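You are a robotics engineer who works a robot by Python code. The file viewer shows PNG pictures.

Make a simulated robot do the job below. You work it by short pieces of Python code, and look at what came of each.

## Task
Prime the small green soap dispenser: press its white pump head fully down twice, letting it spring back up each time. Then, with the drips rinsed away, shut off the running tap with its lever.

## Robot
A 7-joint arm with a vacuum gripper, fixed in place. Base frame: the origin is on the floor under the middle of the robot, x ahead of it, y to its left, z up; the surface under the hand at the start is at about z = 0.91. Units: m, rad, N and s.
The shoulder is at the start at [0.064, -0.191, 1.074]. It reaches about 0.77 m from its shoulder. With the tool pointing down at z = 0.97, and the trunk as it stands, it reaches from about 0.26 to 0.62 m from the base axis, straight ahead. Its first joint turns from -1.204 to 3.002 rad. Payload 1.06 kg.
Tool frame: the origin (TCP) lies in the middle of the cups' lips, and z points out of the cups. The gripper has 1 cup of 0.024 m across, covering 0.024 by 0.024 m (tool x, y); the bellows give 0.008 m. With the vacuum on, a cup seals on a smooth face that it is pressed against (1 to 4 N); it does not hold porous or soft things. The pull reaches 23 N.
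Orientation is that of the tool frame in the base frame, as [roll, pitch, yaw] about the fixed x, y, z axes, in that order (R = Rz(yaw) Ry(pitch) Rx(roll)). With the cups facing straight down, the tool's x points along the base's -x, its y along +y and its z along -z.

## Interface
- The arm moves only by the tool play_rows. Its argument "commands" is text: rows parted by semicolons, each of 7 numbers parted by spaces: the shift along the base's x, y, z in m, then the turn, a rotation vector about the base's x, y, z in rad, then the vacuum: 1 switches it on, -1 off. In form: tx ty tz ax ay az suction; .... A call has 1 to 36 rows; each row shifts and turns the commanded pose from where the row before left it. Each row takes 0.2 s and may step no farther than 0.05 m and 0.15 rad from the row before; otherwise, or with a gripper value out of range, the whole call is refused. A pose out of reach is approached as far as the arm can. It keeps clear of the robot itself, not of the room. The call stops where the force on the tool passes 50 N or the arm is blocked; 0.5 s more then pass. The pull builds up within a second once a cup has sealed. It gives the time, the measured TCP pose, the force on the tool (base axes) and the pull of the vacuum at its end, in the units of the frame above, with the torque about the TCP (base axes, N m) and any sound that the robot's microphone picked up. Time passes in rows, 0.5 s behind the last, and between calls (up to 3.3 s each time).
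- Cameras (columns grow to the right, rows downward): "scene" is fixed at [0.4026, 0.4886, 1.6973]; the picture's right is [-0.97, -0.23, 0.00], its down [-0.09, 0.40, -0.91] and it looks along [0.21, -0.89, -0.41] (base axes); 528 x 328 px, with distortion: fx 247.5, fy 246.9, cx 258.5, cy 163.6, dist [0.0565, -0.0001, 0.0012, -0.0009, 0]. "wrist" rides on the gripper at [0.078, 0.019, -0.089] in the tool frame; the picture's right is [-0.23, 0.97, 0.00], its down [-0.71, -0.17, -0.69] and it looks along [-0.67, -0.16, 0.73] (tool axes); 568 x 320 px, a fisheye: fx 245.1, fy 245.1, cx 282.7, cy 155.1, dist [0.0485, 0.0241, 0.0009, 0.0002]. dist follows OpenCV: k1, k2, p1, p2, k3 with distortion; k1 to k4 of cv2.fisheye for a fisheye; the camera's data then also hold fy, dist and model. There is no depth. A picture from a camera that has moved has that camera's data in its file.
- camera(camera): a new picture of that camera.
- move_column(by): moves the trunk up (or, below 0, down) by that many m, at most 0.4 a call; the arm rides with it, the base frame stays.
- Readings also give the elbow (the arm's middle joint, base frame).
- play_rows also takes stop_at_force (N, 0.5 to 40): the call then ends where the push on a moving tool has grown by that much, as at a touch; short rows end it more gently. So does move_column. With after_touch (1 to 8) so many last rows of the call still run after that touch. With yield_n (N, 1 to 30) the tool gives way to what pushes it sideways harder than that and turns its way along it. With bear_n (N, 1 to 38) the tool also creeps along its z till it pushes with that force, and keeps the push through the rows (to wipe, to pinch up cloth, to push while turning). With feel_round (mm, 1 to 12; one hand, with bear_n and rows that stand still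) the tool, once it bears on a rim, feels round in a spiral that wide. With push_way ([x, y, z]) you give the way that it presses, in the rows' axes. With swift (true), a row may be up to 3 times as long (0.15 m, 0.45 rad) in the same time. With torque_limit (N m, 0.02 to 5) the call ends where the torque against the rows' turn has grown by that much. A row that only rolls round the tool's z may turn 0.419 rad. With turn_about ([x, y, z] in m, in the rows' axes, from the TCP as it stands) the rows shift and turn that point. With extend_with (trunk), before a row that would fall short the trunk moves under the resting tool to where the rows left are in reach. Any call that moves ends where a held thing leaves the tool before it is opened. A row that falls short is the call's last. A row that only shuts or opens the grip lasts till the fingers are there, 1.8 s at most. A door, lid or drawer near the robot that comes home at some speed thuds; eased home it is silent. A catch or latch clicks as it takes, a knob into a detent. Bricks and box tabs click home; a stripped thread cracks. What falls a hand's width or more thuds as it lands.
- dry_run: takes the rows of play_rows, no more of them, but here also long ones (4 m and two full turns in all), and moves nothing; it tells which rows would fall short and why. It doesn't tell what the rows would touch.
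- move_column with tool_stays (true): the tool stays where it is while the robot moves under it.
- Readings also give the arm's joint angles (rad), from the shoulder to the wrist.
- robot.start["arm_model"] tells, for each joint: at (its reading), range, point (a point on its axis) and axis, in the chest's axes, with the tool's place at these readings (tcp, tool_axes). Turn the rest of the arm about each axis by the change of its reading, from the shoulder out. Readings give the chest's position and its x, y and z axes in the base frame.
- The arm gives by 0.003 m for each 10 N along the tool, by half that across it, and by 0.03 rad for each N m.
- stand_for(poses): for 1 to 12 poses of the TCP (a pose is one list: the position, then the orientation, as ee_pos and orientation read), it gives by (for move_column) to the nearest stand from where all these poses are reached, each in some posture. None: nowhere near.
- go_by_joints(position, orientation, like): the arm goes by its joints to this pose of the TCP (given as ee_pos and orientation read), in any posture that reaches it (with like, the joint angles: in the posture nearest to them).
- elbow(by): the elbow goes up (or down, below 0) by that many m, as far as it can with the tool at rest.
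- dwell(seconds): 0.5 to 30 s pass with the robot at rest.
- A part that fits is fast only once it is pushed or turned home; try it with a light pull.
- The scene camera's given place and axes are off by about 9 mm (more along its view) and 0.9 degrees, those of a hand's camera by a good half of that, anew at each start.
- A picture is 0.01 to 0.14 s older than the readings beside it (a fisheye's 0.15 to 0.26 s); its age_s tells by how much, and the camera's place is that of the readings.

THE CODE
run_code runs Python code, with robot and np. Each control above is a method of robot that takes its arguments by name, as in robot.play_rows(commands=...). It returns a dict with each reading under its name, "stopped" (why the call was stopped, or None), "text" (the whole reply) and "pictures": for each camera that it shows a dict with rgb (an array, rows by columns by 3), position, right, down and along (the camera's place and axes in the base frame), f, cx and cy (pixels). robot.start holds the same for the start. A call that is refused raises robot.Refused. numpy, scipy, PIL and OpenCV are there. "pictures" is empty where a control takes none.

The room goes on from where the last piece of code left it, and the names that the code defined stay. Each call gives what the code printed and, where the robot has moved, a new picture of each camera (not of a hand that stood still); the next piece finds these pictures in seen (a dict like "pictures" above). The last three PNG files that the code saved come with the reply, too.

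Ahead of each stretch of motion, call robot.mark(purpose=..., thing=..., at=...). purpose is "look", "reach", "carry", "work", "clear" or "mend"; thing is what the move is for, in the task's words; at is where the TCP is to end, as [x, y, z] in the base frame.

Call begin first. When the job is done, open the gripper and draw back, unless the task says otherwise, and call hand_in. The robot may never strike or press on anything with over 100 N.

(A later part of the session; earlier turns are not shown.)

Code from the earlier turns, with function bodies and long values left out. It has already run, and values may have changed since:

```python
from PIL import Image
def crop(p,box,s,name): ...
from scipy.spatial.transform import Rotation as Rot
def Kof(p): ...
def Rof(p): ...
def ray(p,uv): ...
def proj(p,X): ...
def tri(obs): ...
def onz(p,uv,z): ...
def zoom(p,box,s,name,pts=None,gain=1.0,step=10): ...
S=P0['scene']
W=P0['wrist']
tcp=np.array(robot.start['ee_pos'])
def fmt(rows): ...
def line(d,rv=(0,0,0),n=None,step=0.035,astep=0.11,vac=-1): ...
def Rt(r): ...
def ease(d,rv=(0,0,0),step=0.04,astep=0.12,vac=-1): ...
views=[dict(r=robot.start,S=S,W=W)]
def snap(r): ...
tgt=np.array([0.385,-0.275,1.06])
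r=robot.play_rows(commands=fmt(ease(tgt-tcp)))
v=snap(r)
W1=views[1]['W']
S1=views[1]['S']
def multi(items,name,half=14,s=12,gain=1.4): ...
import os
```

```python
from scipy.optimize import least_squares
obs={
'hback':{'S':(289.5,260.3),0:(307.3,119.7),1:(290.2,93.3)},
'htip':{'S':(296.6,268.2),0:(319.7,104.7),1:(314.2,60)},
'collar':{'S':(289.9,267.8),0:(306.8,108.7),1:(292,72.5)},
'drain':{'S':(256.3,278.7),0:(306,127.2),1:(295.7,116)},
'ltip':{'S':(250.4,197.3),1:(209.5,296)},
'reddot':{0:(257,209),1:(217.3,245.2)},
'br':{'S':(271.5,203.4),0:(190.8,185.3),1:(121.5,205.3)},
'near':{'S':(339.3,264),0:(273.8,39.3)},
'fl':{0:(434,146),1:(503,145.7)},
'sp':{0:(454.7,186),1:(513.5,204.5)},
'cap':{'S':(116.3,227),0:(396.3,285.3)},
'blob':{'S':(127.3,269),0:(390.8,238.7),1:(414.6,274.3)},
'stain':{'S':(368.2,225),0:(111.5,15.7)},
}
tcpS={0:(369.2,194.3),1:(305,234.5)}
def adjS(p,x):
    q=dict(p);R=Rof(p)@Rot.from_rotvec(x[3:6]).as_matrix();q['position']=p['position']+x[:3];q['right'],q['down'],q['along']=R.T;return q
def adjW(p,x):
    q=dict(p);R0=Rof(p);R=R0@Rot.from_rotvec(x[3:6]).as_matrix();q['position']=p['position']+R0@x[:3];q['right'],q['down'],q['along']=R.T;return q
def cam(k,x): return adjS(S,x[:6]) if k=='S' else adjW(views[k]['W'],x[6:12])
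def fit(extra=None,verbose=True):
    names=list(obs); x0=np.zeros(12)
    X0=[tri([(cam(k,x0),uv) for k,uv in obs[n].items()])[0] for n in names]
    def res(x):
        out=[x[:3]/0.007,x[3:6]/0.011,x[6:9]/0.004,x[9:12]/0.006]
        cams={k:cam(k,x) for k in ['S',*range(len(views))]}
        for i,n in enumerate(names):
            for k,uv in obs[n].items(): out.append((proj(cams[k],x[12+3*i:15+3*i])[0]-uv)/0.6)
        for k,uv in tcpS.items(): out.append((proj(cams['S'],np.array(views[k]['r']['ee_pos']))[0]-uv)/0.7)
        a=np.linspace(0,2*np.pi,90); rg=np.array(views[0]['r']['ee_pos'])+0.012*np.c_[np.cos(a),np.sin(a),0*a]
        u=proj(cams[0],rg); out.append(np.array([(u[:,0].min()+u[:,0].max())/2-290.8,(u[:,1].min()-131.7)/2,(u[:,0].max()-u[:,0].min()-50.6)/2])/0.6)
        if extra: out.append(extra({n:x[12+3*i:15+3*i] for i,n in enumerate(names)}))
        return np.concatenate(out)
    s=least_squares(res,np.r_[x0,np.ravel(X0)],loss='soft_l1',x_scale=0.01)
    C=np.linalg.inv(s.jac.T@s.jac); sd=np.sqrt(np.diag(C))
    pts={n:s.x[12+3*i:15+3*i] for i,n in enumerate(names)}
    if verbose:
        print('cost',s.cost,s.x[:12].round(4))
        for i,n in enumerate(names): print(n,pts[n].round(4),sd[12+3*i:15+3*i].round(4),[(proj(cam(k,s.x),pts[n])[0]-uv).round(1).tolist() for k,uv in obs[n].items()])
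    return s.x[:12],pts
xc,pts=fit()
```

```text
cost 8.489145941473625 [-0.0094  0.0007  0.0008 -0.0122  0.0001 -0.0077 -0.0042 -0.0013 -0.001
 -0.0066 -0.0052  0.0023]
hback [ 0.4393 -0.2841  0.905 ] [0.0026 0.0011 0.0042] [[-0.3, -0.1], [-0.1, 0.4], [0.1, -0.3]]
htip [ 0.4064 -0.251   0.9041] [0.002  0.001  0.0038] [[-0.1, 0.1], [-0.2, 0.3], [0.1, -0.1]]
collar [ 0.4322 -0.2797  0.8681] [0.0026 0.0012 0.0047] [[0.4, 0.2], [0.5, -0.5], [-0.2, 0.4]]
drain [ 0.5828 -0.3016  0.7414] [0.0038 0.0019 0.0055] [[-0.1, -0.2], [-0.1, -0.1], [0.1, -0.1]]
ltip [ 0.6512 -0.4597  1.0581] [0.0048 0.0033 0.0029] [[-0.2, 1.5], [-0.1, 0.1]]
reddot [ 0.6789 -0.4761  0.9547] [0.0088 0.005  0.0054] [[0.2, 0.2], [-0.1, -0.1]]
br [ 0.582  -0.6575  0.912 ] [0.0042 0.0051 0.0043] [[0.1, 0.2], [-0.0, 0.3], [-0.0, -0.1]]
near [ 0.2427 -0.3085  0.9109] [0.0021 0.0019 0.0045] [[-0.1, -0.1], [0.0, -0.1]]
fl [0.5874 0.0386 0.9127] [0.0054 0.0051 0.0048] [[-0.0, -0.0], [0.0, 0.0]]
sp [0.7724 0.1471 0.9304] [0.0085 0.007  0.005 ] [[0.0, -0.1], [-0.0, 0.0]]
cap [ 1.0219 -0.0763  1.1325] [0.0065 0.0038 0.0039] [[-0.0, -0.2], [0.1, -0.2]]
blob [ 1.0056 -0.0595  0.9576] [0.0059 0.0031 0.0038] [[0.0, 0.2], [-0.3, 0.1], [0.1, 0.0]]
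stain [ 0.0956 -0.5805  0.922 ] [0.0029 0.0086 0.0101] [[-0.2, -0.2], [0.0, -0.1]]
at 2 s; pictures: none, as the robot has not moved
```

```python
cur=np.array(r['ee_pos'])
tgt=np.array([0.4325,-0.2785,0.935])
robot.mark(purpose='reach',thing='white pump head of the green soap dispenser',at=tgt.tolist())
d=tgt-cur
# curved path: sideways first, ending straight down
n=6; s=np.array([0,0.12,0.34,0.6,0.81,0.94,1.0])
path=np.c_[d[0]*(1-(1-s)**1.6),d[1]*(1-(1-s)**1.6),d[2]*s]
rows=[[*q,0,0,0,-1] for q in np.diff(path,axis=0)]
r=robot.play_rows(commands=fmt(rows))
print(r['text'])
v=snap(r)
W2=v['W'];S2=v['S']
zoom(cam(2,xc),(240,40,360,170),8,'a.png',gain=1.3,pts=[pts['hback'],pts['htip'],pts['collar']])
zoom(adjS(S2,xc[:6]),(270,230,320,295),15,'b.png',gain=1.4,pts=[r['ee_pos']])
zoom(cam(2,xc),(160,240,260,320),10,'c.png',gain=1.5)
```

```text
t: 4.2
ee_pos: [0.4319, -0.2781, 0.9359]
orientation: [-3.14, -0.001, 3.141]
force: [-0.7, 0.3, -0.1]
ft_torque: [-0.01, 0.0, -0.01]
pull: 0.1
joint angles: [-0.152, 2.285, 0.375, 1.735, -1.038, 1.14, -2.733]
elbow: [0.2083, -0.413, 1.2211]
joints allow a turn about the tool's z of: [5.934, -0.349]
trunk travel left (down, up): [-0.369, 0.124]
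chest position: [0.0471, -0.0011, 1.0826]
chest axes: [[0.8812, 0.0, -0.4728], [0.0, 1.0, 0.0], [0.4728, 0.0, 0.8812]]
at 4 s; pictures: scene, wrist, a.png, b.png, c.png
```

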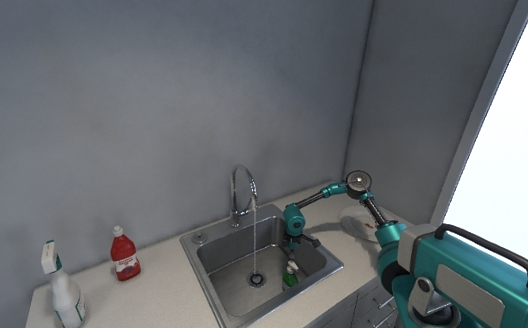

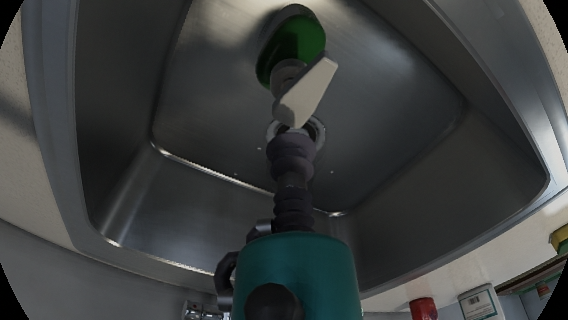

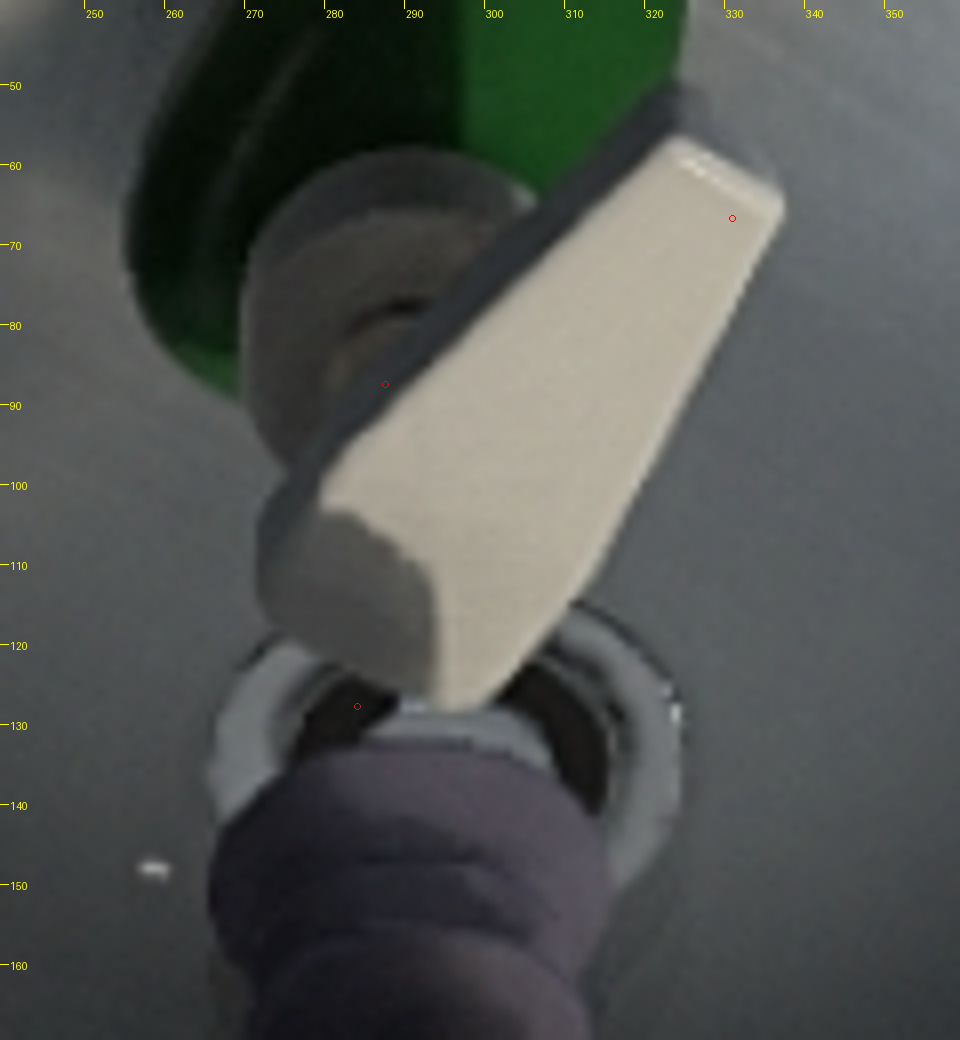

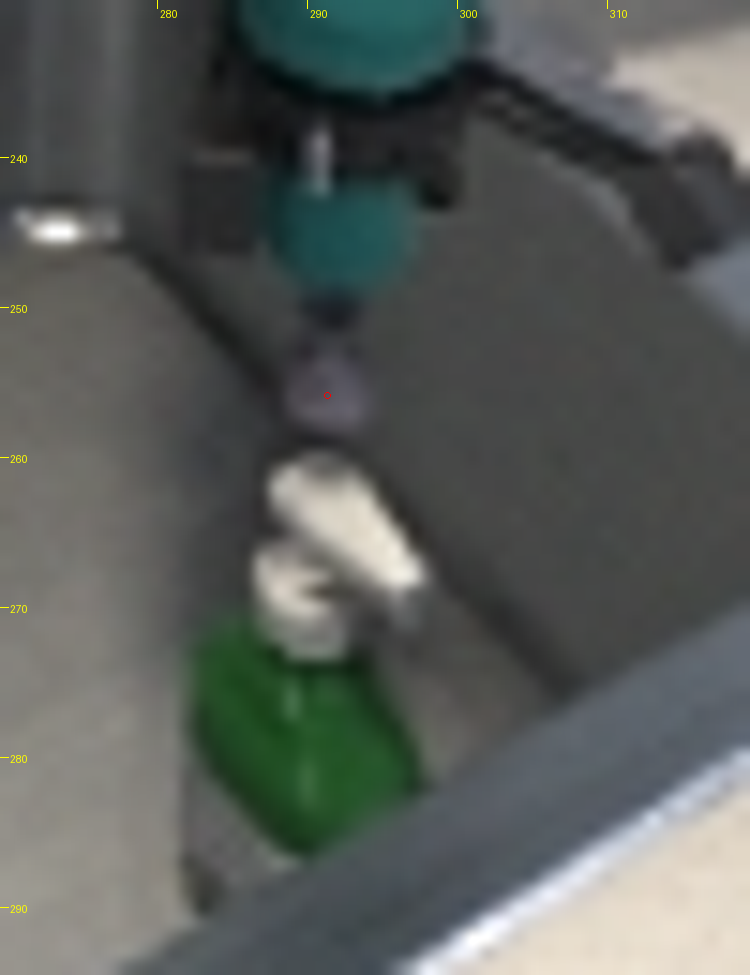

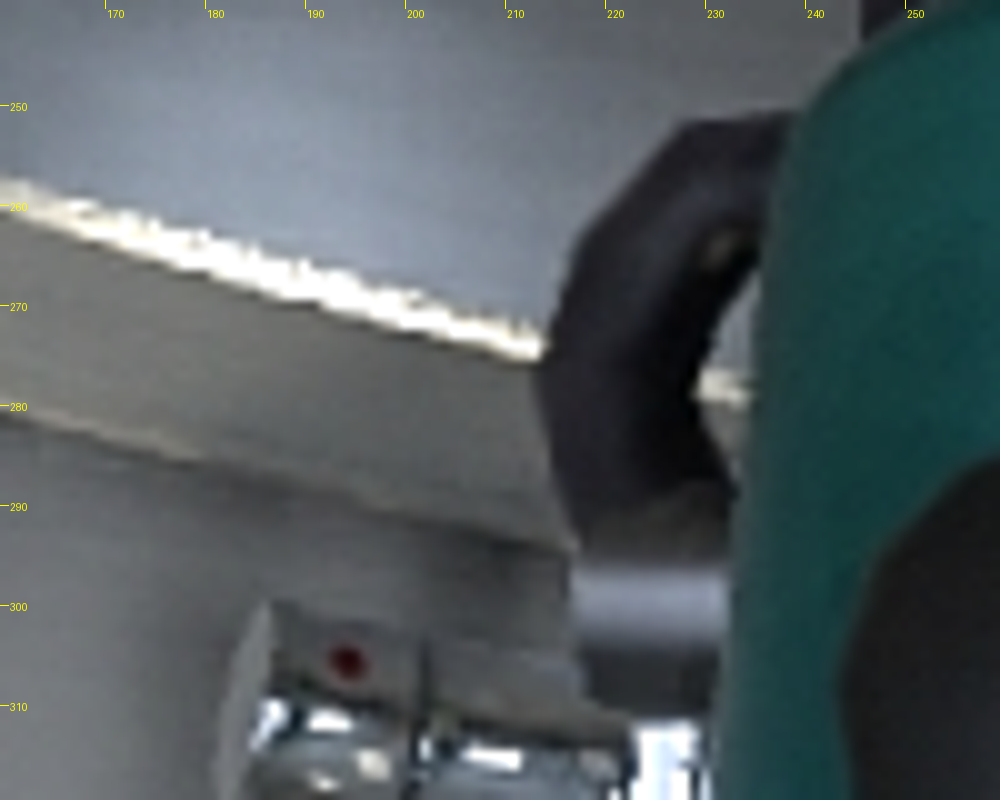

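```python
obs['hback'][2]=(284.5,123.5); obs['htip'][2]=(330.6,61); obs['reddot'][2]=(194.3,305.7)
obs['collar'][2]=(290.3,83.5); obs['drain'][2]=(295,135.5)
tcpS[2]=(291.2,256.3)
xc,pts=fit()
c2=cam(2,xc)
zt=(pts['hback'][2]+pts['htip'][2])/2
for uv in [(279.5,98),(313,111),(273,115),(298,128)]: print(uv,onz(c2,uv,zt))
a=np.linspace(0,2*np.pi,24)
ring=np.array([*pts['collar']])+0.0145*np.c_[np.cos(a),np.sin(a),0*a]
ring2=np.array([r['ee_pos'][0],r['ee_pos'][1],zt])+0.012*np.c_[np.cos(a),np.sin(a),0*a]
zoom(c2,(240,0,360,140),8,'a.png',gain=1.8,pts=np.r_[ring,ring2,[[r['ee_pos'][0],r['ee_pos'][1],zt]]])
```

```text
cost 19.169321282827994 [-0.006   0.0015  0.0031 -0.0161  0.0029 -0.011  -0.0043 -0.0003 -0.0019
  0.0008 -0.0047  0.0042]
hback [ 0.4386 -0.2837  0.9013] [0.0028 0.0008 0.0039] [[-0.4, -0.0], [-0.3, 0.6], [0.1, -1.3], [0.0, 0.1]]
htip [ 0.4043 -0.2501  0.9012] [0.0019 0.0007 0.0034] [[0.1, 0.3], [-0.3, 0.1], [-0.1, -1.9], [0.1, 0.4]]
collar [ 0.4311 -0.2779  0.8643] [0.0025 0.001  0.0048] [[0.3, 0.6], [0.8, -0.4], [0.7, -0.6], [-0.7, 0.7]]
drain [ 0.5812 -0.3009  0.7361] [0.0036 0.0012 0.0049] [[-0.2, -0.0], [-0.2, -0.1], [-0.0, -0.9], [0.1, 0.5]]
ltip [ 0.6509 -0.4601  1.0562] [0.0046 0.0033 0.0028] [[-0.1, 1.2], [-0.1, 0.1]]
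reddot [ 0.6763 -0.4753  0.9529] [0.0045 0.003  0.0029] [[0.2, 0.6], [-0.0, -0.4], [-0.1, 0.0]]
br [ 0.5799 -0.6571  0.9097] [0.0041 0.005  0.0045] [[0.2, 0.0], [-0.0, 0.8], [0.0, -0.3]]
near [ 0.2405 -0.3075  0.9092] [0.0019 0.0017 0.0043] [[-0.0, -0.0], [0.0, -0.0]]
fl [0.5864 0.0395 0.9124] [0.0052 0.0049 0.0049] [[0.0, 0.5], [-0.0, -0.3]]
sp [0.7703 0.1467 0.9299] [0.0085 0.0071 0.0052] [[-0.1, 0.3], [0.1, -0.2]]
cap [ 1.0237 -0.0763  1.128 ] [0.0063 0.0042 0.0036] [[-0.0, -0.1], [0.0, -0.1]]
blob [ 1.0062 -0.0589  0.9537] [0.0057 0.0033 0.0036] [[0.0, 0.1], [-0.3, 0.5], [0.2, -0.2]]
stain [ 0.0924 -0.5813  0.9194] [0.0029 0.0081 0.0099] [[-0.2, -0.1], [0.0, -0.1]]
(279.5, 98) [ 0.4201 -0.2822  0.9013]
(313, 111) [ 0.4335 -0.2648  0.9013]
(273, 115) [ 0.4307 -0.2889  0.9013]
(298, 128) [ 0.444  -0.2762  0.9013]
at 4 s; pictures: a.png
```

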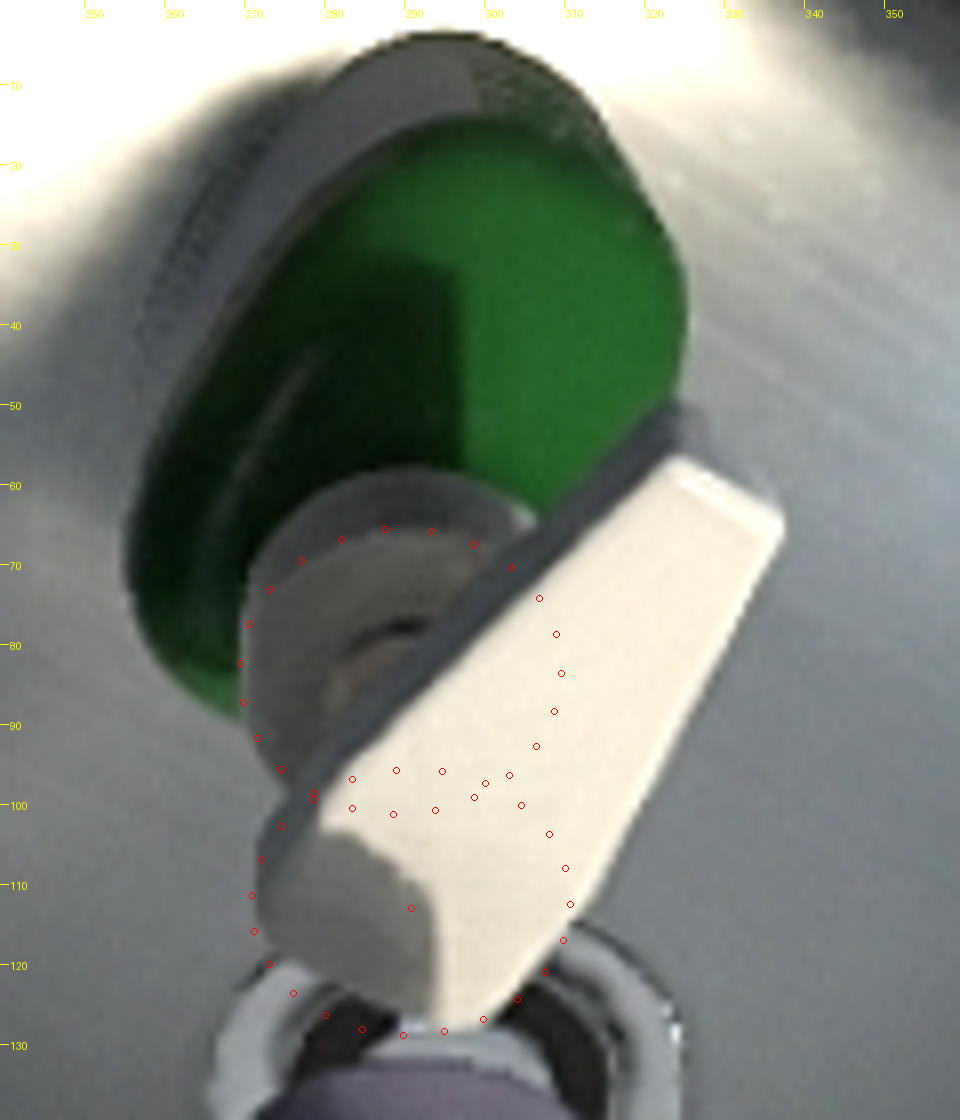

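```python
robot.mark(purpose='work',thing='white pump head of the green soap dispenser',at=[0.4308,-0.277,0.868])
rows=line([-0.0015,0.0014,-0.03],n=6)+line([0,0,-0.05],n=20)
r=robot.play_rows(commands=fmt(rows),stop_at_force=24)
print(r['text'])
v=snap(r)
zoom(v['W'],(220,20,380,200),6,'a.png',gain=1.8)
zoom(v['S'],(270,240,320,295),15,'b.png',gain=1.4)
```

```text
t: 8.7
ee_pos: [0.4305, -0.2763, 0.8873]
orientation: [3.139, 0.003, -3.141]
force: [2.3, -0.4, 11.0]
ft_torque: [0.04, 0.04, 0.01]
pull: 0.1
joint angles: [-0.262, 2.285, 0.363, 1.751, -1.094, 1.014, -2.7]
elbow: [0.2225, -0.4144, 1.2035]
joints allow a turn about the tool's z of: [5.934, -0.349]
trunk travel left (down, up): [-0.368, 0.124]
chest position: [0.0467, -0.0009, 1.0825]
chest axes: [[0.8813, -0.0001, -0.4726], [0.0, 1.0, -0.0002], [0.4726, 0.0002, 0.8813]]
stopped in row 20: the force on the tool changed by as much as was asked; the commanded pose now lies on the row's line, as far along as the tool got
at 9 s; pictures: scene, wrist, a.png, b.png
```

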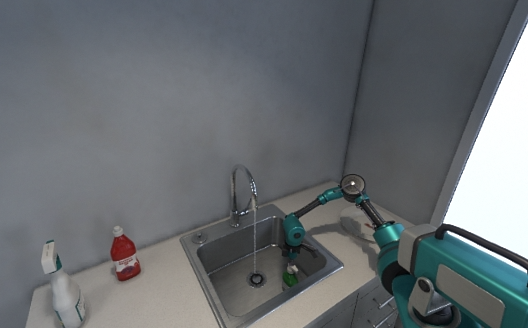

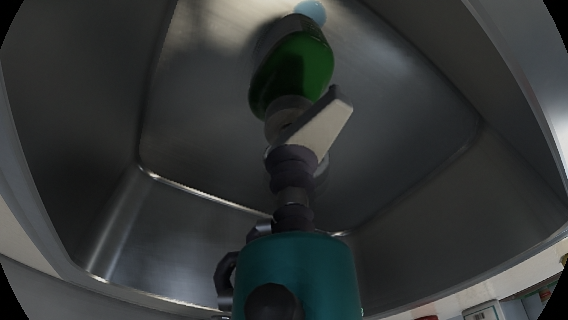

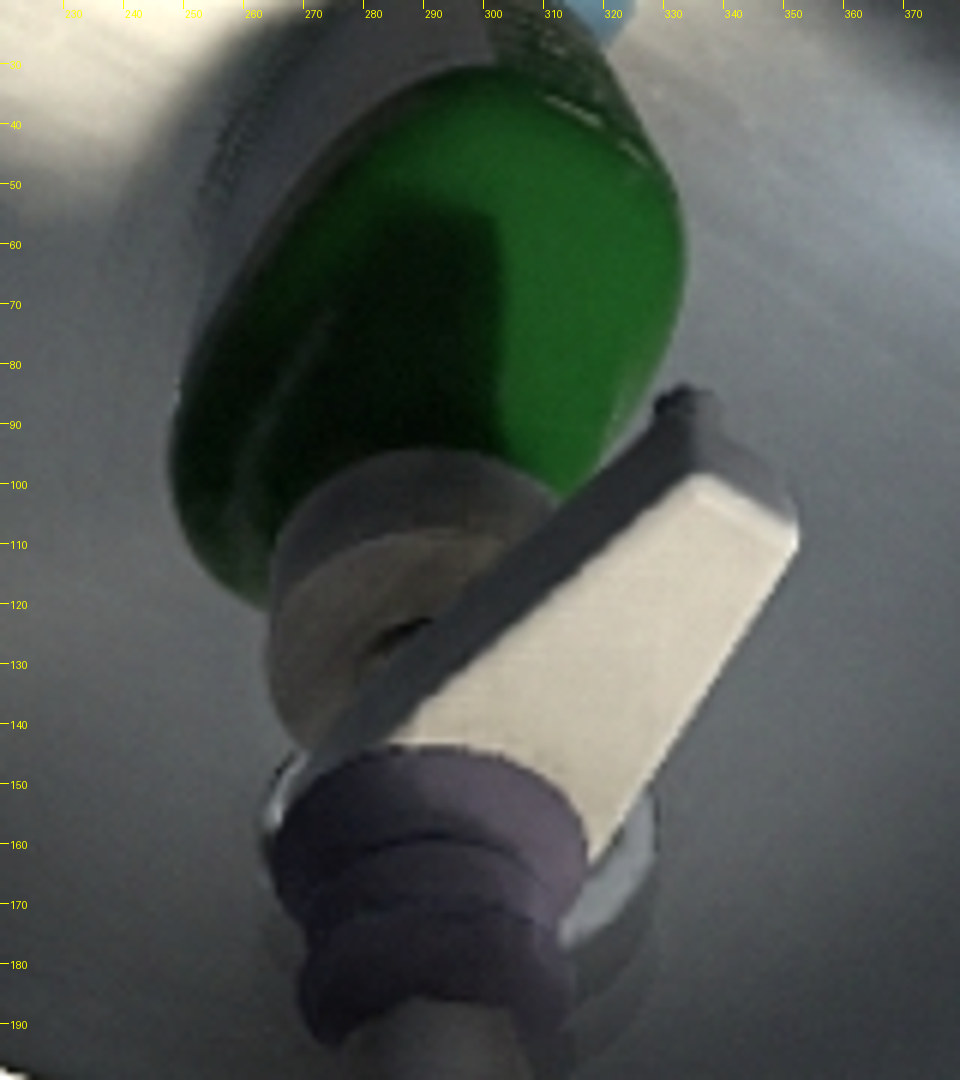

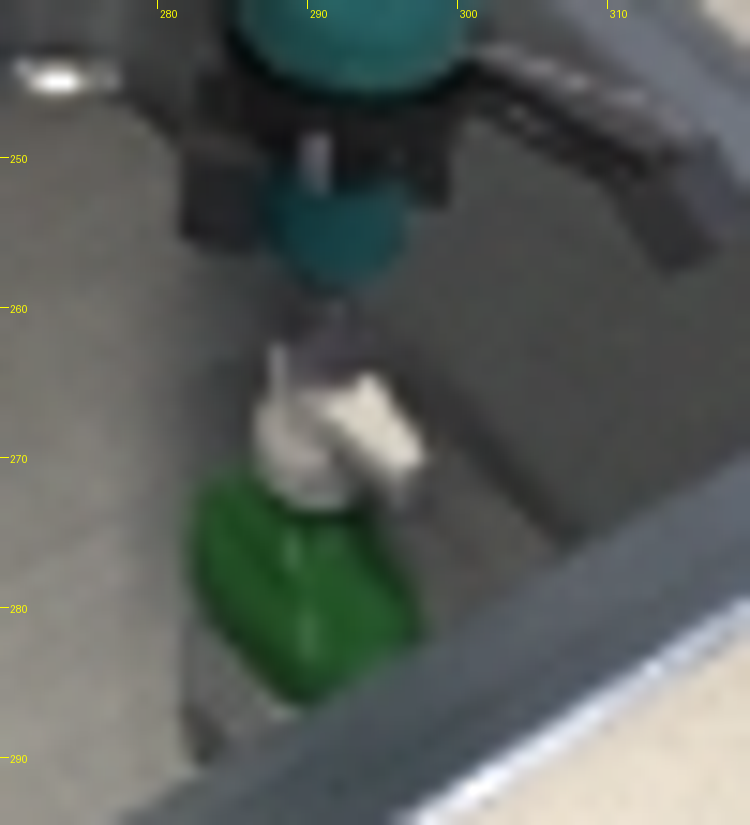

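```python
c3=cam(3,xc)
def zat(p,uv,xy):
    o,d=ray(p,uv); t=np.dot(np.array(xy)-o[:2],d[:2])/np.dot(d[:2],d[:2]); return (o+t*d).round(4)
print(zat(c3,(344,103.5),pts['htip'][:2]), pts['htip'])
print(zat(c3,(290,128.5),pts['collar'][:2]), pts['collar'])
print(tri([(c2,(290.3,83.5)),(c3,(290,130))]))
print(onz(c3,(310,12),0.745))
zoom(v['W'],(270,0,350,60),12,'a.png',gain=1.2)
print(r.keys())
```

```text
[ 0.4042 -0.2496  0.896 ] [ 0.40429799 -0.25007869  0.90118348]
[ 0.4313 -0.2769  0.8692] [ 0.43111744 -0.27787454  0.8643437 ]
(array([ 0.4212, -0.2753,  0.8838]), [0.0003, 0.0003])
[ 0.3983 -0.2471  0.745 ]
dict_keys(['stopped', 'text', 't', 'ee_pos', 'orientation', 'force', 'ft_torque', 'pull', 'joint angles', 'elbow', "joints allow a turn about the tool's z of", 'trunk travel left (down, up)', 'chest position', 'chest axes', 'stopped in row 20', 'pictures'])
at 9 s; pictures: a.png
```

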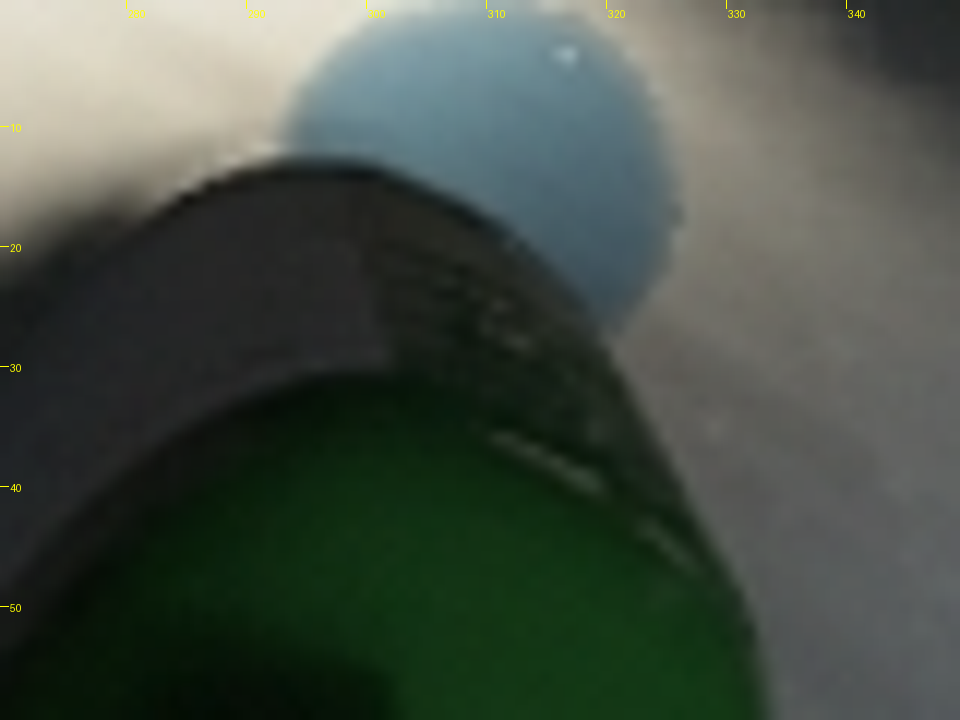

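```python
robot.mark(purpose='work',thing='white pump head of the green soap dispenser',at=[0.4305,-0.2765,0.880])
r=robot.play_rows(commands=fmt(line([0,0,-0.0085],n=3)+line([0,0,0],n=2)))
print(r['text'])
v=snap(r)
zoom(v['W'],(220,0,380,200),5,'a.png',gain=1.8)
zoom(v['S'],(270,240,320,295),15,'b.png',gain=1.4)
```

```text
t: 10.2
ee_pos: [0.4318, -0.2771, 0.8824]
orientation: [3.139, 0.01, -3.142]
force: [1.6, -2.2, 18.9]
mean force: [0.79, -2.35, 19.2]
ft_torque: [0.03, 0.04, -0.03]
pull: 0.0
joint angles: [-0.274, 2.286, 0.363, 1.751, -1.1, 1.0, -2.697]
elbow: [0.2252, -0.413, 1.2035]
joints allow a turn about the tool's z of: [5.934, -0.349]
trunk travel left (down, up): [-0.368, 0.124]
chest position: [0.045, 0.0003, 1.0829]
chest axes: [[0.8816, -0.0002, -0.4721], [0.0, 1.0, -0.0003], [0.4721, 0.0003, 0.8816]]
at 10 s; pictures: scene, wrist, a.png, b.png
```

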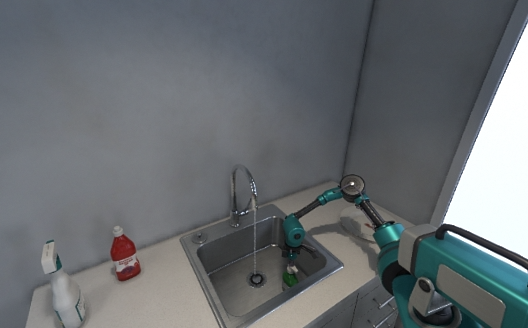

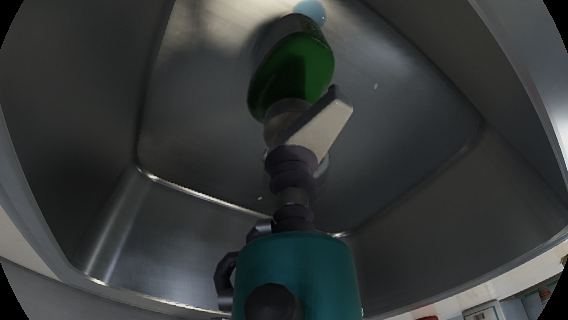

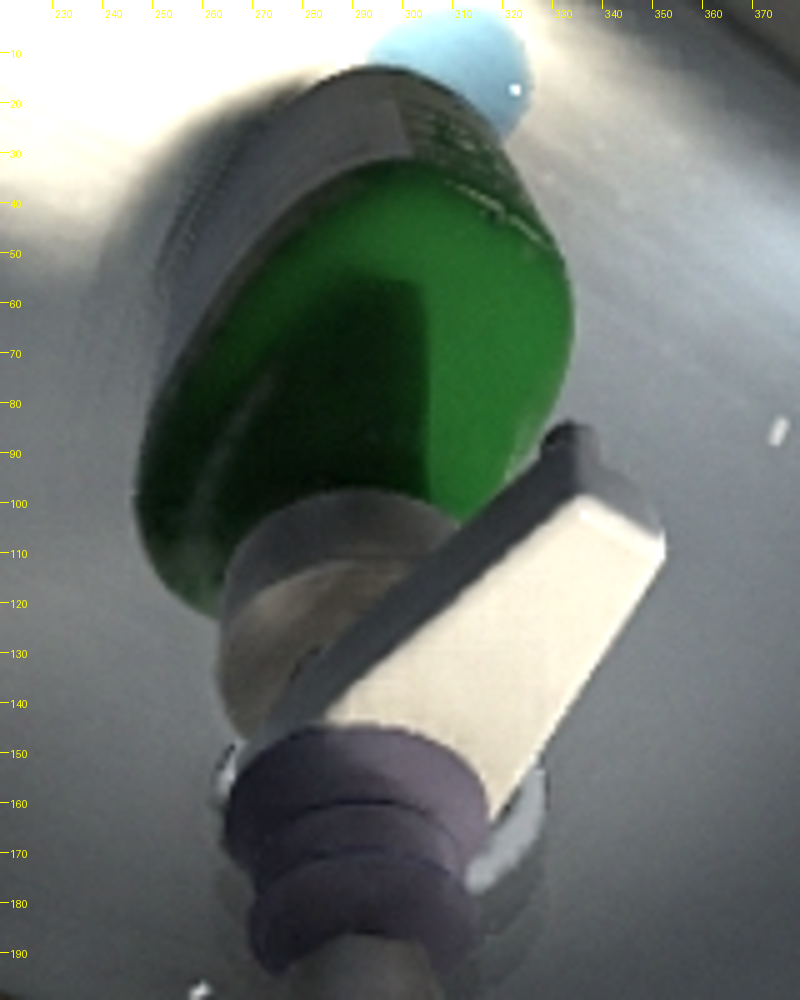

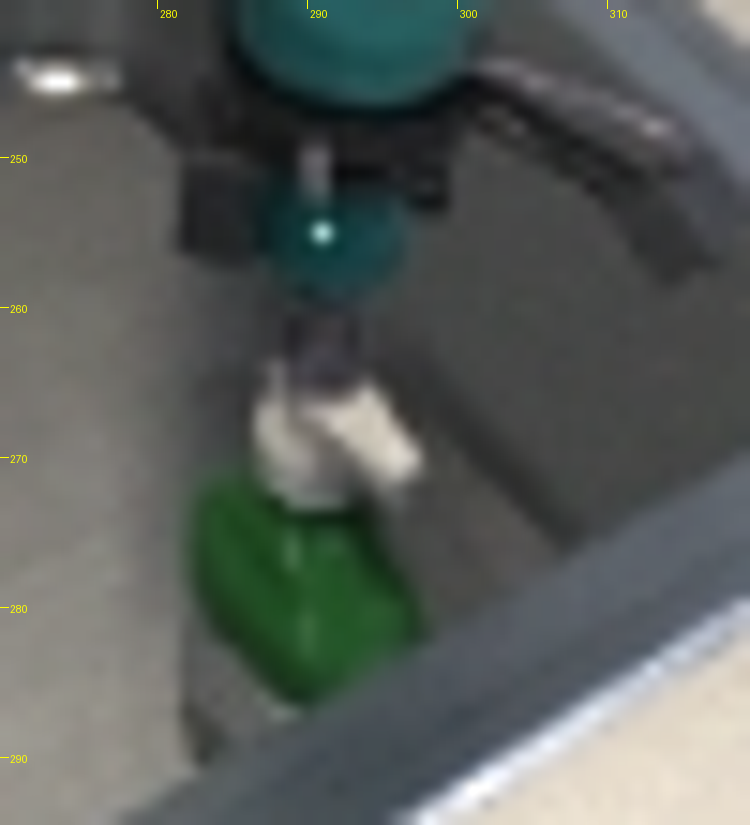

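```python
r=robot.play_rows(commands=fmt(line([0,0,-0.004],n=2)+line([0,0,0],n=2)))
print(r['text'])
v=snap(r)
zoom(v['W'],(220,0,380,200),5,'a.png',gain=1.8)
```

```text
t: 11.1
ee_pos: [0.4319, -0.2771, 0.8821]
orientation: [3.136, 0.013, -3.141]
force: [1.0, -1.5, 27.9]
mean force: [1.39, -1.81, 28.17]
ft_torque: [0.05, 0.06, 0.02]
pull: 0.0
joint angles: [-0.276, 2.285, 0.363, 1.749, -1.101, 0.997, -2.698]
elbow: [0.2274, -0.4127, 1.2026]
joints allow a turn about the tool's z of: [5.934, -0.349]
trunk travel left (down, up): [-0.368, 0.124]
chest position: [0.0445, 0.0006, 1.083]
chest axes: [[0.8818, -0.0003, -0.4716], [0.0, 1.0, -0.0007], [0.4716, 0.0006, 0.8818]]
at 11 s; pictures: scene, wrist, a.png
```

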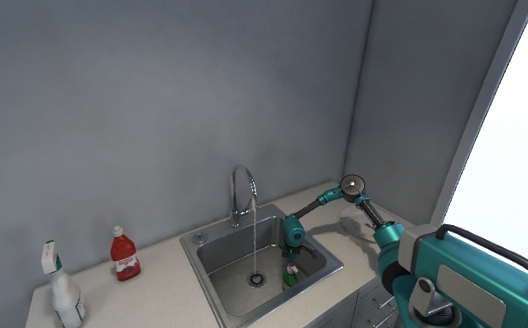

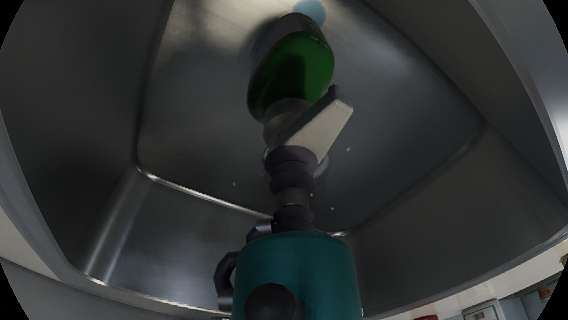

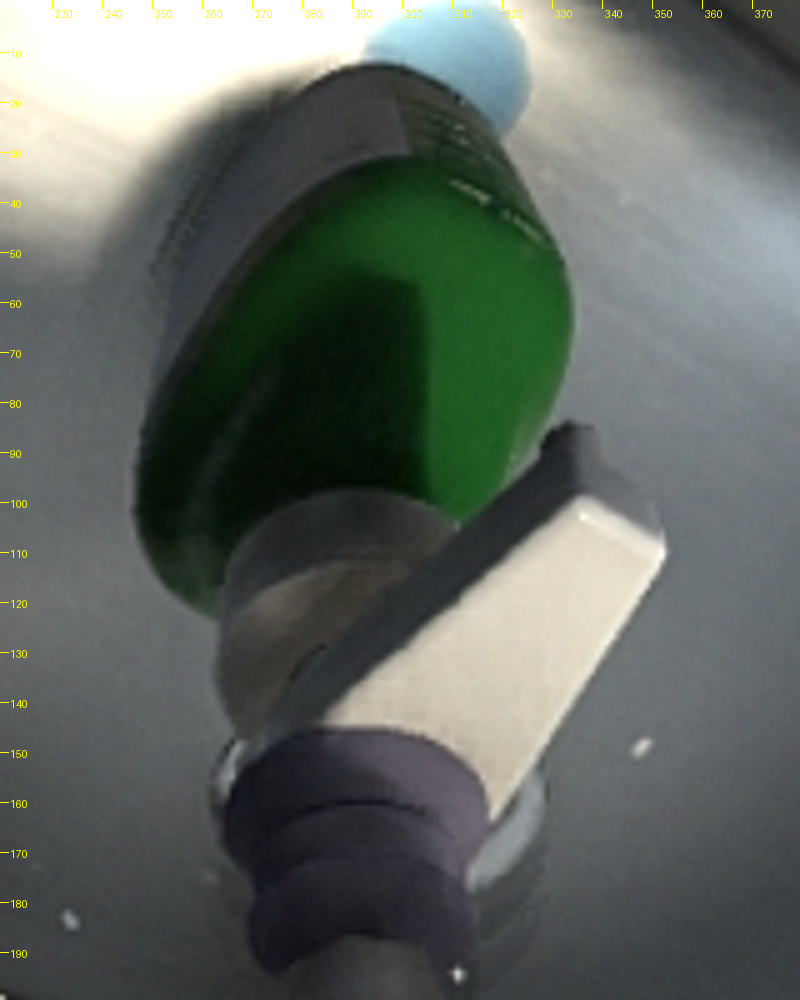

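```python
robot.mark(purpose='work',thing='white pump head of the green soap dispenser',at=[0.4308,-0.277,0.915])
r=robot.play_rows(commands=fmt(ease([0,0,0.042],step=0.013)))
print(r['text'])
v=snap(r)
cc=cam(len(views)-1,xc)
zoom(cc,(220,0,380,200),5,'a.png',gain=1.8,pts=[pts['htip'],pts['hback'],pts['collar']])
zoom(v['S'],(270,240,320,295),15,'b.png',gain=1.4)
```

```text
t: 12.5
ee_pos: [0.4309, -0.2761, 0.9111]
orientation: [3.14, 0.003, -3.141]
force: [0.2, -0.3, 0.6]
ft_torque: [0.01, -0.03, -0.04]
pull: 0.1
joint angles: [-0.201, 2.279, 0.372, 1.751, -1.07, 1.08, -2.712]
elbow: [0.2144, -0.4134, 1.216]
joints allow a turn about the tool's z of: [5.934, -0.349]
trunk travel left (down, up): [-0.368, 0.124]
chest position: [0.0474, -0.0007, 1.0831]
chest axes: [[0.8811, 0.0, -0.4729], [0.0, 1.0, 0.0], [0.4729, 0.0, 0.8811]]
at 12 s; pictures: scene, wrist, a.png, b.png
```

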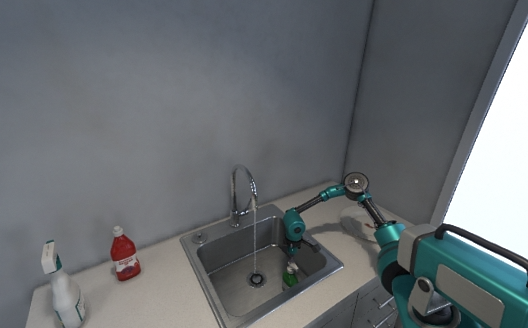

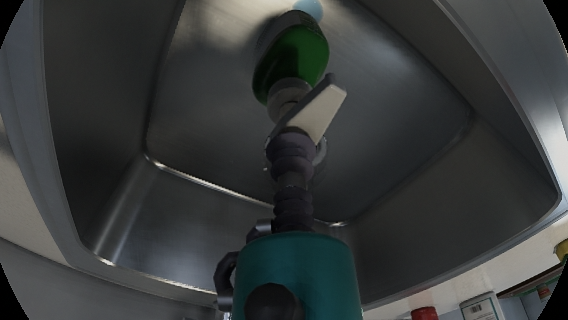

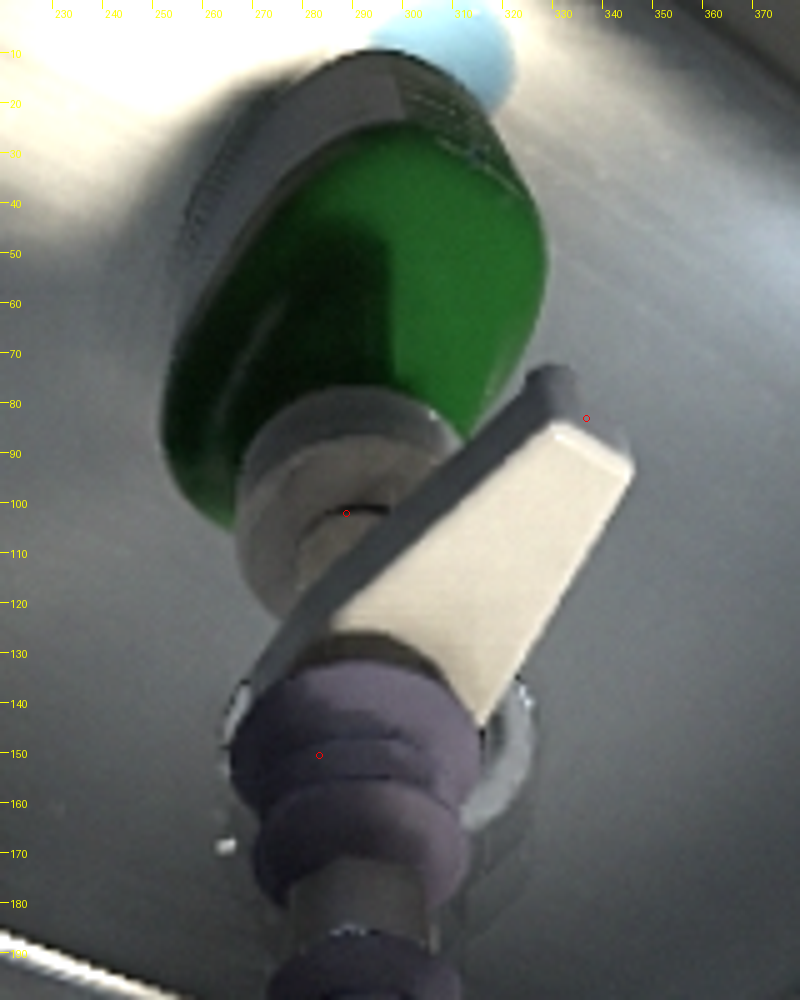

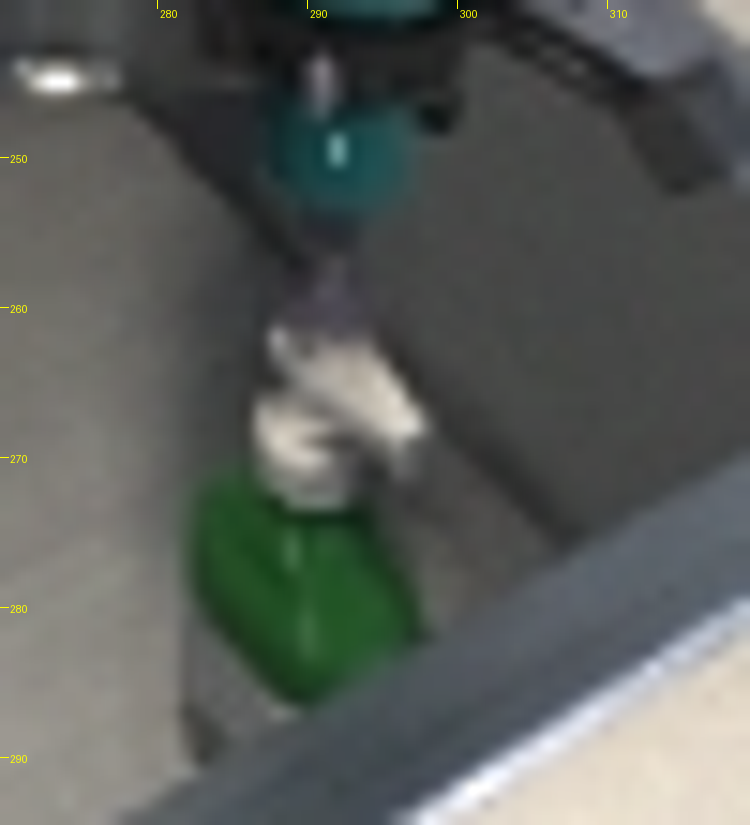

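```python
robot.mark(purpose='work',thing='white pump head of the green soap dispenser',at=[0.4312,-0.277,0.882])
rows=[[0,0,-dz,0,0,0,-1] for dz in (0.006,0.008,0.008,0.007,0.005,0.004,0.003,0)]
r=robot.play_rows(commands=fmt(rows))
print(r['text'])
zoom(r['pictures']['wrist'],(220,0,380,200),5,'a.png',gain=1.8)
if r['ee_pos'][2]<0.8830 and r['force'][2]>21:
    robot.mark(purpose='clear',thing='white pump head of the green soap dispenser',at=[0.431,-0.277,0.945])
    r=robot.play_rows(commands=fmt(ease([0,0,0.075],step=0.02)))
    print(r['text'])
    v=snap(r)
    zoom(v['W'],(220,0,380,200),5,'b.png',gain=1.5)
    zoom(v['S'],(270,240,320,295),15,'c.png',gain=1.4)
```

```text
t: 14.3
ee_pos: [0.4327, -0.2758, 0.8828]
orientation: [3.138, 0.01, -3.14]
force: [-2.4, -1.9, 25.6]
ft_torque: [0.05, -0.04, -0.01]
pull: 0.1
joint angles: [-0.281, 2.29, 0.37, 1.745, -1.1, 1.0, -2.697]
elbow: [0.2247, -0.4113, 1.198]
joints allow a turn about the tool's z of: [5.934, -0.349]
trunk travel left (down, up): [-0.368, 0.124]
chest position: [0.0447, 0.0011, 1.0838]
chest axes: [[0.882, -0.0003, -0.4713], [0.0, 1.0, -0.0007], [0.4713, 0.0006, 0.882]]
Traceback (most recent call last):
  File "code16", line 6, in <module>
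    zoom(r['pictures']['wrist'],(220,0,380,200),5,'a.png',gain=1.8)
         ~~~~~~~~~~~~~^^^^^^^^^
KeyError: 'wrist'
at 14 s; pictures: scene, wrist
```

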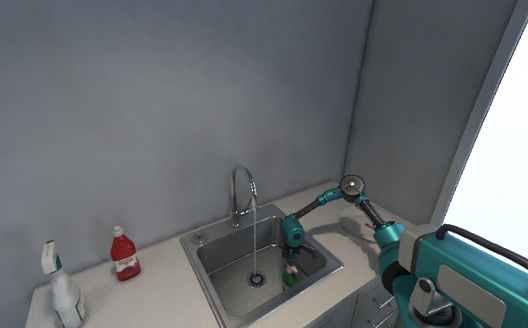

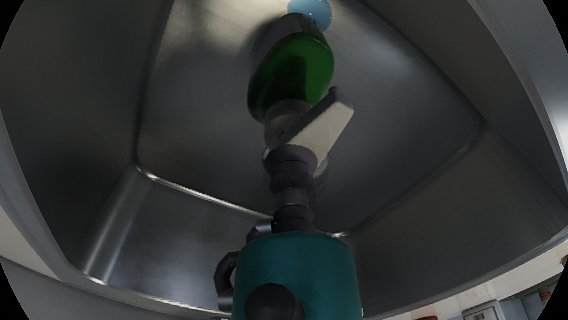

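```python
a=np.hstack([np.asarray(views[5]['W']['rgb'])[0:200,230:370],np.asarray(seen['wrist']['rgb'])[0:200,230:370]])
Image.fromarray(np.clip(a*1.8,0,255).astype(np.uint8)).resize((280*4,200*4),Image.BICUBIC).save('a.png')
U=np.array([1,1,0])/2**.5; Wd=np.array([1,-1,0])/2**.5; Z=np.array([0,0,1.])
def uw(X): X=np.array(X); return np.array([X@U,X@Wd,X[2]]).round(4)
def xyz(u,w,z): return u*U+w*Wd+z*Z
c0,c1,cS=cam(0,xc),cam(1,xc),cam('S',xc)
print('corners',[uw(pts[k]) for k in ('br','near','fl')])
print('ltip',uw(pts['ltip']),'dot',uw(pts['reddot']),'drain',uw(pts['drain']))
h=tri([(c0,(250.5,214)),(c1,(208.7,251)),(c2,(184,312))]);print('hubface',h,uw(h[0]))
h=tri([(cS,(246,208.5)),(c1,(212.5,258))]);print('lever root',h,uw(h[0]))
print('base',uw(onz(cS,(234.3,223),0.915)))
def onu(p,uv,u):
    o,d=ray(p,uv); return o+d*(u-o@U)/(d@U)
for uv in [(254.3,208),(253.5,190),(248,174),(239,166),(233,175),(233.5,210)]: print(uv,uw(onu(cS,uv,0.198)))
```

```text
corners [array([-0.0546,  0.8747,  0.9097]), array([-0.0474,  0.3875,  0.9092]), array([0.4426, 0.3867, 0.9124])]
ltip [0.1349 0.7857 1.0562] dot [0.1421 0.8143 0.9529] drain [0.1982 0.6237 0.7361]
hubface (array([ 0.6835, -0.4967,  0.9612]), [0.0014, 0.0009, 0.0008]) [0.1321 0.8345 0.9612]
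lever root (array([ 0.6788, -0.4824,  0.9785]), [0.0006, 0.0006]) [0.1389 0.8211 0.9785]
base [0.2032 0.8246 0.915 ]
(254.3, 208) [0.198  0.6441 1.1114]
(253.5, 190) [0.198  0.6509 1.1924]
(248, 174) [0.198  0.6938 1.244 ]
(239, 166) [0.198  0.7701 1.2477]
(233, 175) [0.198  0.8312 1.1772]
(233.5, 210) [0.198  0.8394 0.981 ]
at 14 s; pictures: a.png
```

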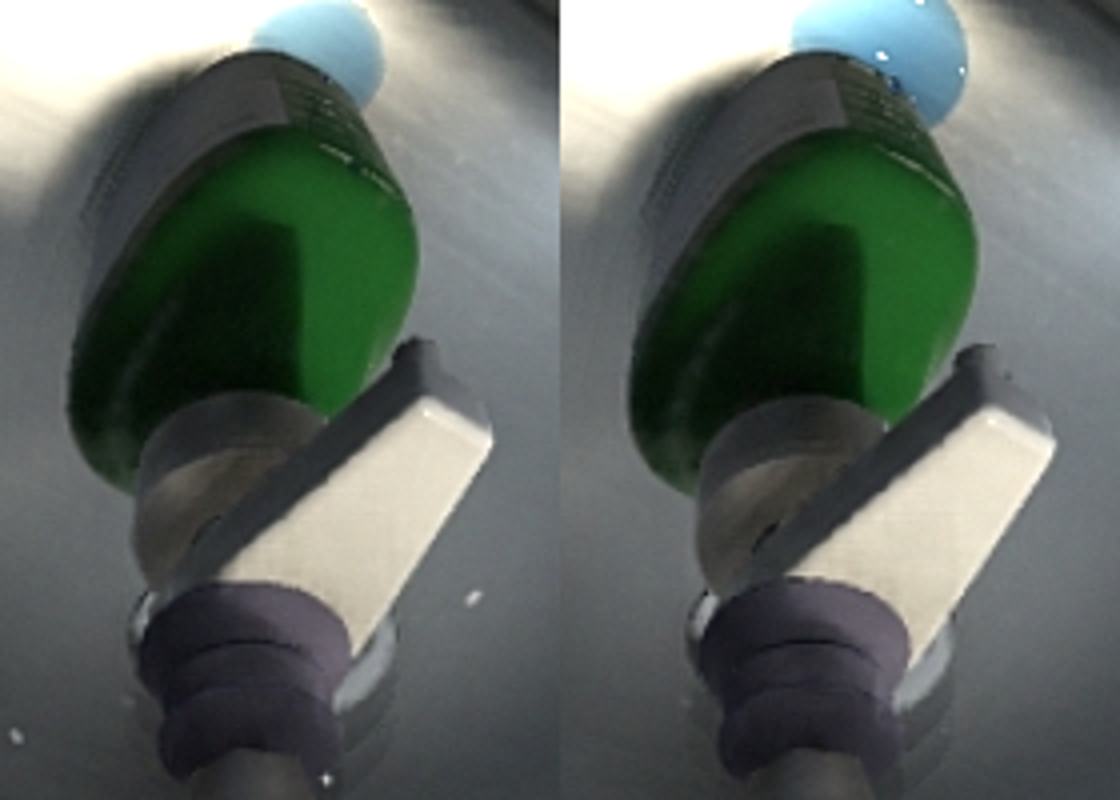

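```python
q=robot.camera(camera='wrist'); print(q['text']); Wn=q['pictures']['wrist']
print(Wn['position'],views[5]['W']['position'],Wn['along'],views[5]['W']['along'])
a=np.hstack([np.asarray(views[5]['W']['rgb'])[70:170,250:360],np.asarray(Wn['rgb'])[70:170,250:360]])
Image.fromarray(np.clip(a*2.0,0,255).astype(np.uint8)).resize((220*6,100*6),Image.BICUBIC).save('a.png')
def toolR(az,el,roll=0):
    z=np.array([np.cos(az)*np.cos(el),np.sin(az)*np.cos(el),-np.sin(el)])
    y=np.array([-np.sin(az),np.cos(az),0]); x=np.cross(y,z)
    return np.c_[x,y,z]@Rot.from_rotvec([0,0,roll]).as_matrix()
Rc=Rt(r); cur=np.array(r['ee_pos'])
for az in (-45,-35,-28):
  for el in (10,20,30):
    R1=toolR(np.radians(az),np.radians(el)); rv=Rot.from_matrix(R1@Rc.T).as_rotvec()
    p1=xyz(0.135,0.73,1.045); p2=xyz(0.137,0.85,1.045)
    rows=line([0,0,0.06])+line(p1-cur-[0,0,0.06],rv)+line(p2-p1)
    print(az,el,len(rows),robot.dry_run(commands=fmt(rows))['text'])
```

```text
taken
[ 0.3528 -0.2559  0.9709] [ 0.352 -0.259  0.971] [ 0.6744 -0.1576 -0.7213] [ 0.6753 -0.1566 -0.7208]
-45 10 21 every row is in reach
-45 20 19 every row is in reach
-45 30 18 every row is in reach
-35 10 20 every row is in reach
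-35 20 19 every row is in reach
-35 30 17 every row is in reach
-28 10 20 every row is in reach
-28 20 18 every row is in reach
-28 30 17 every row is in reach
at 15 s; pictures: scene, wrist, a.png
```

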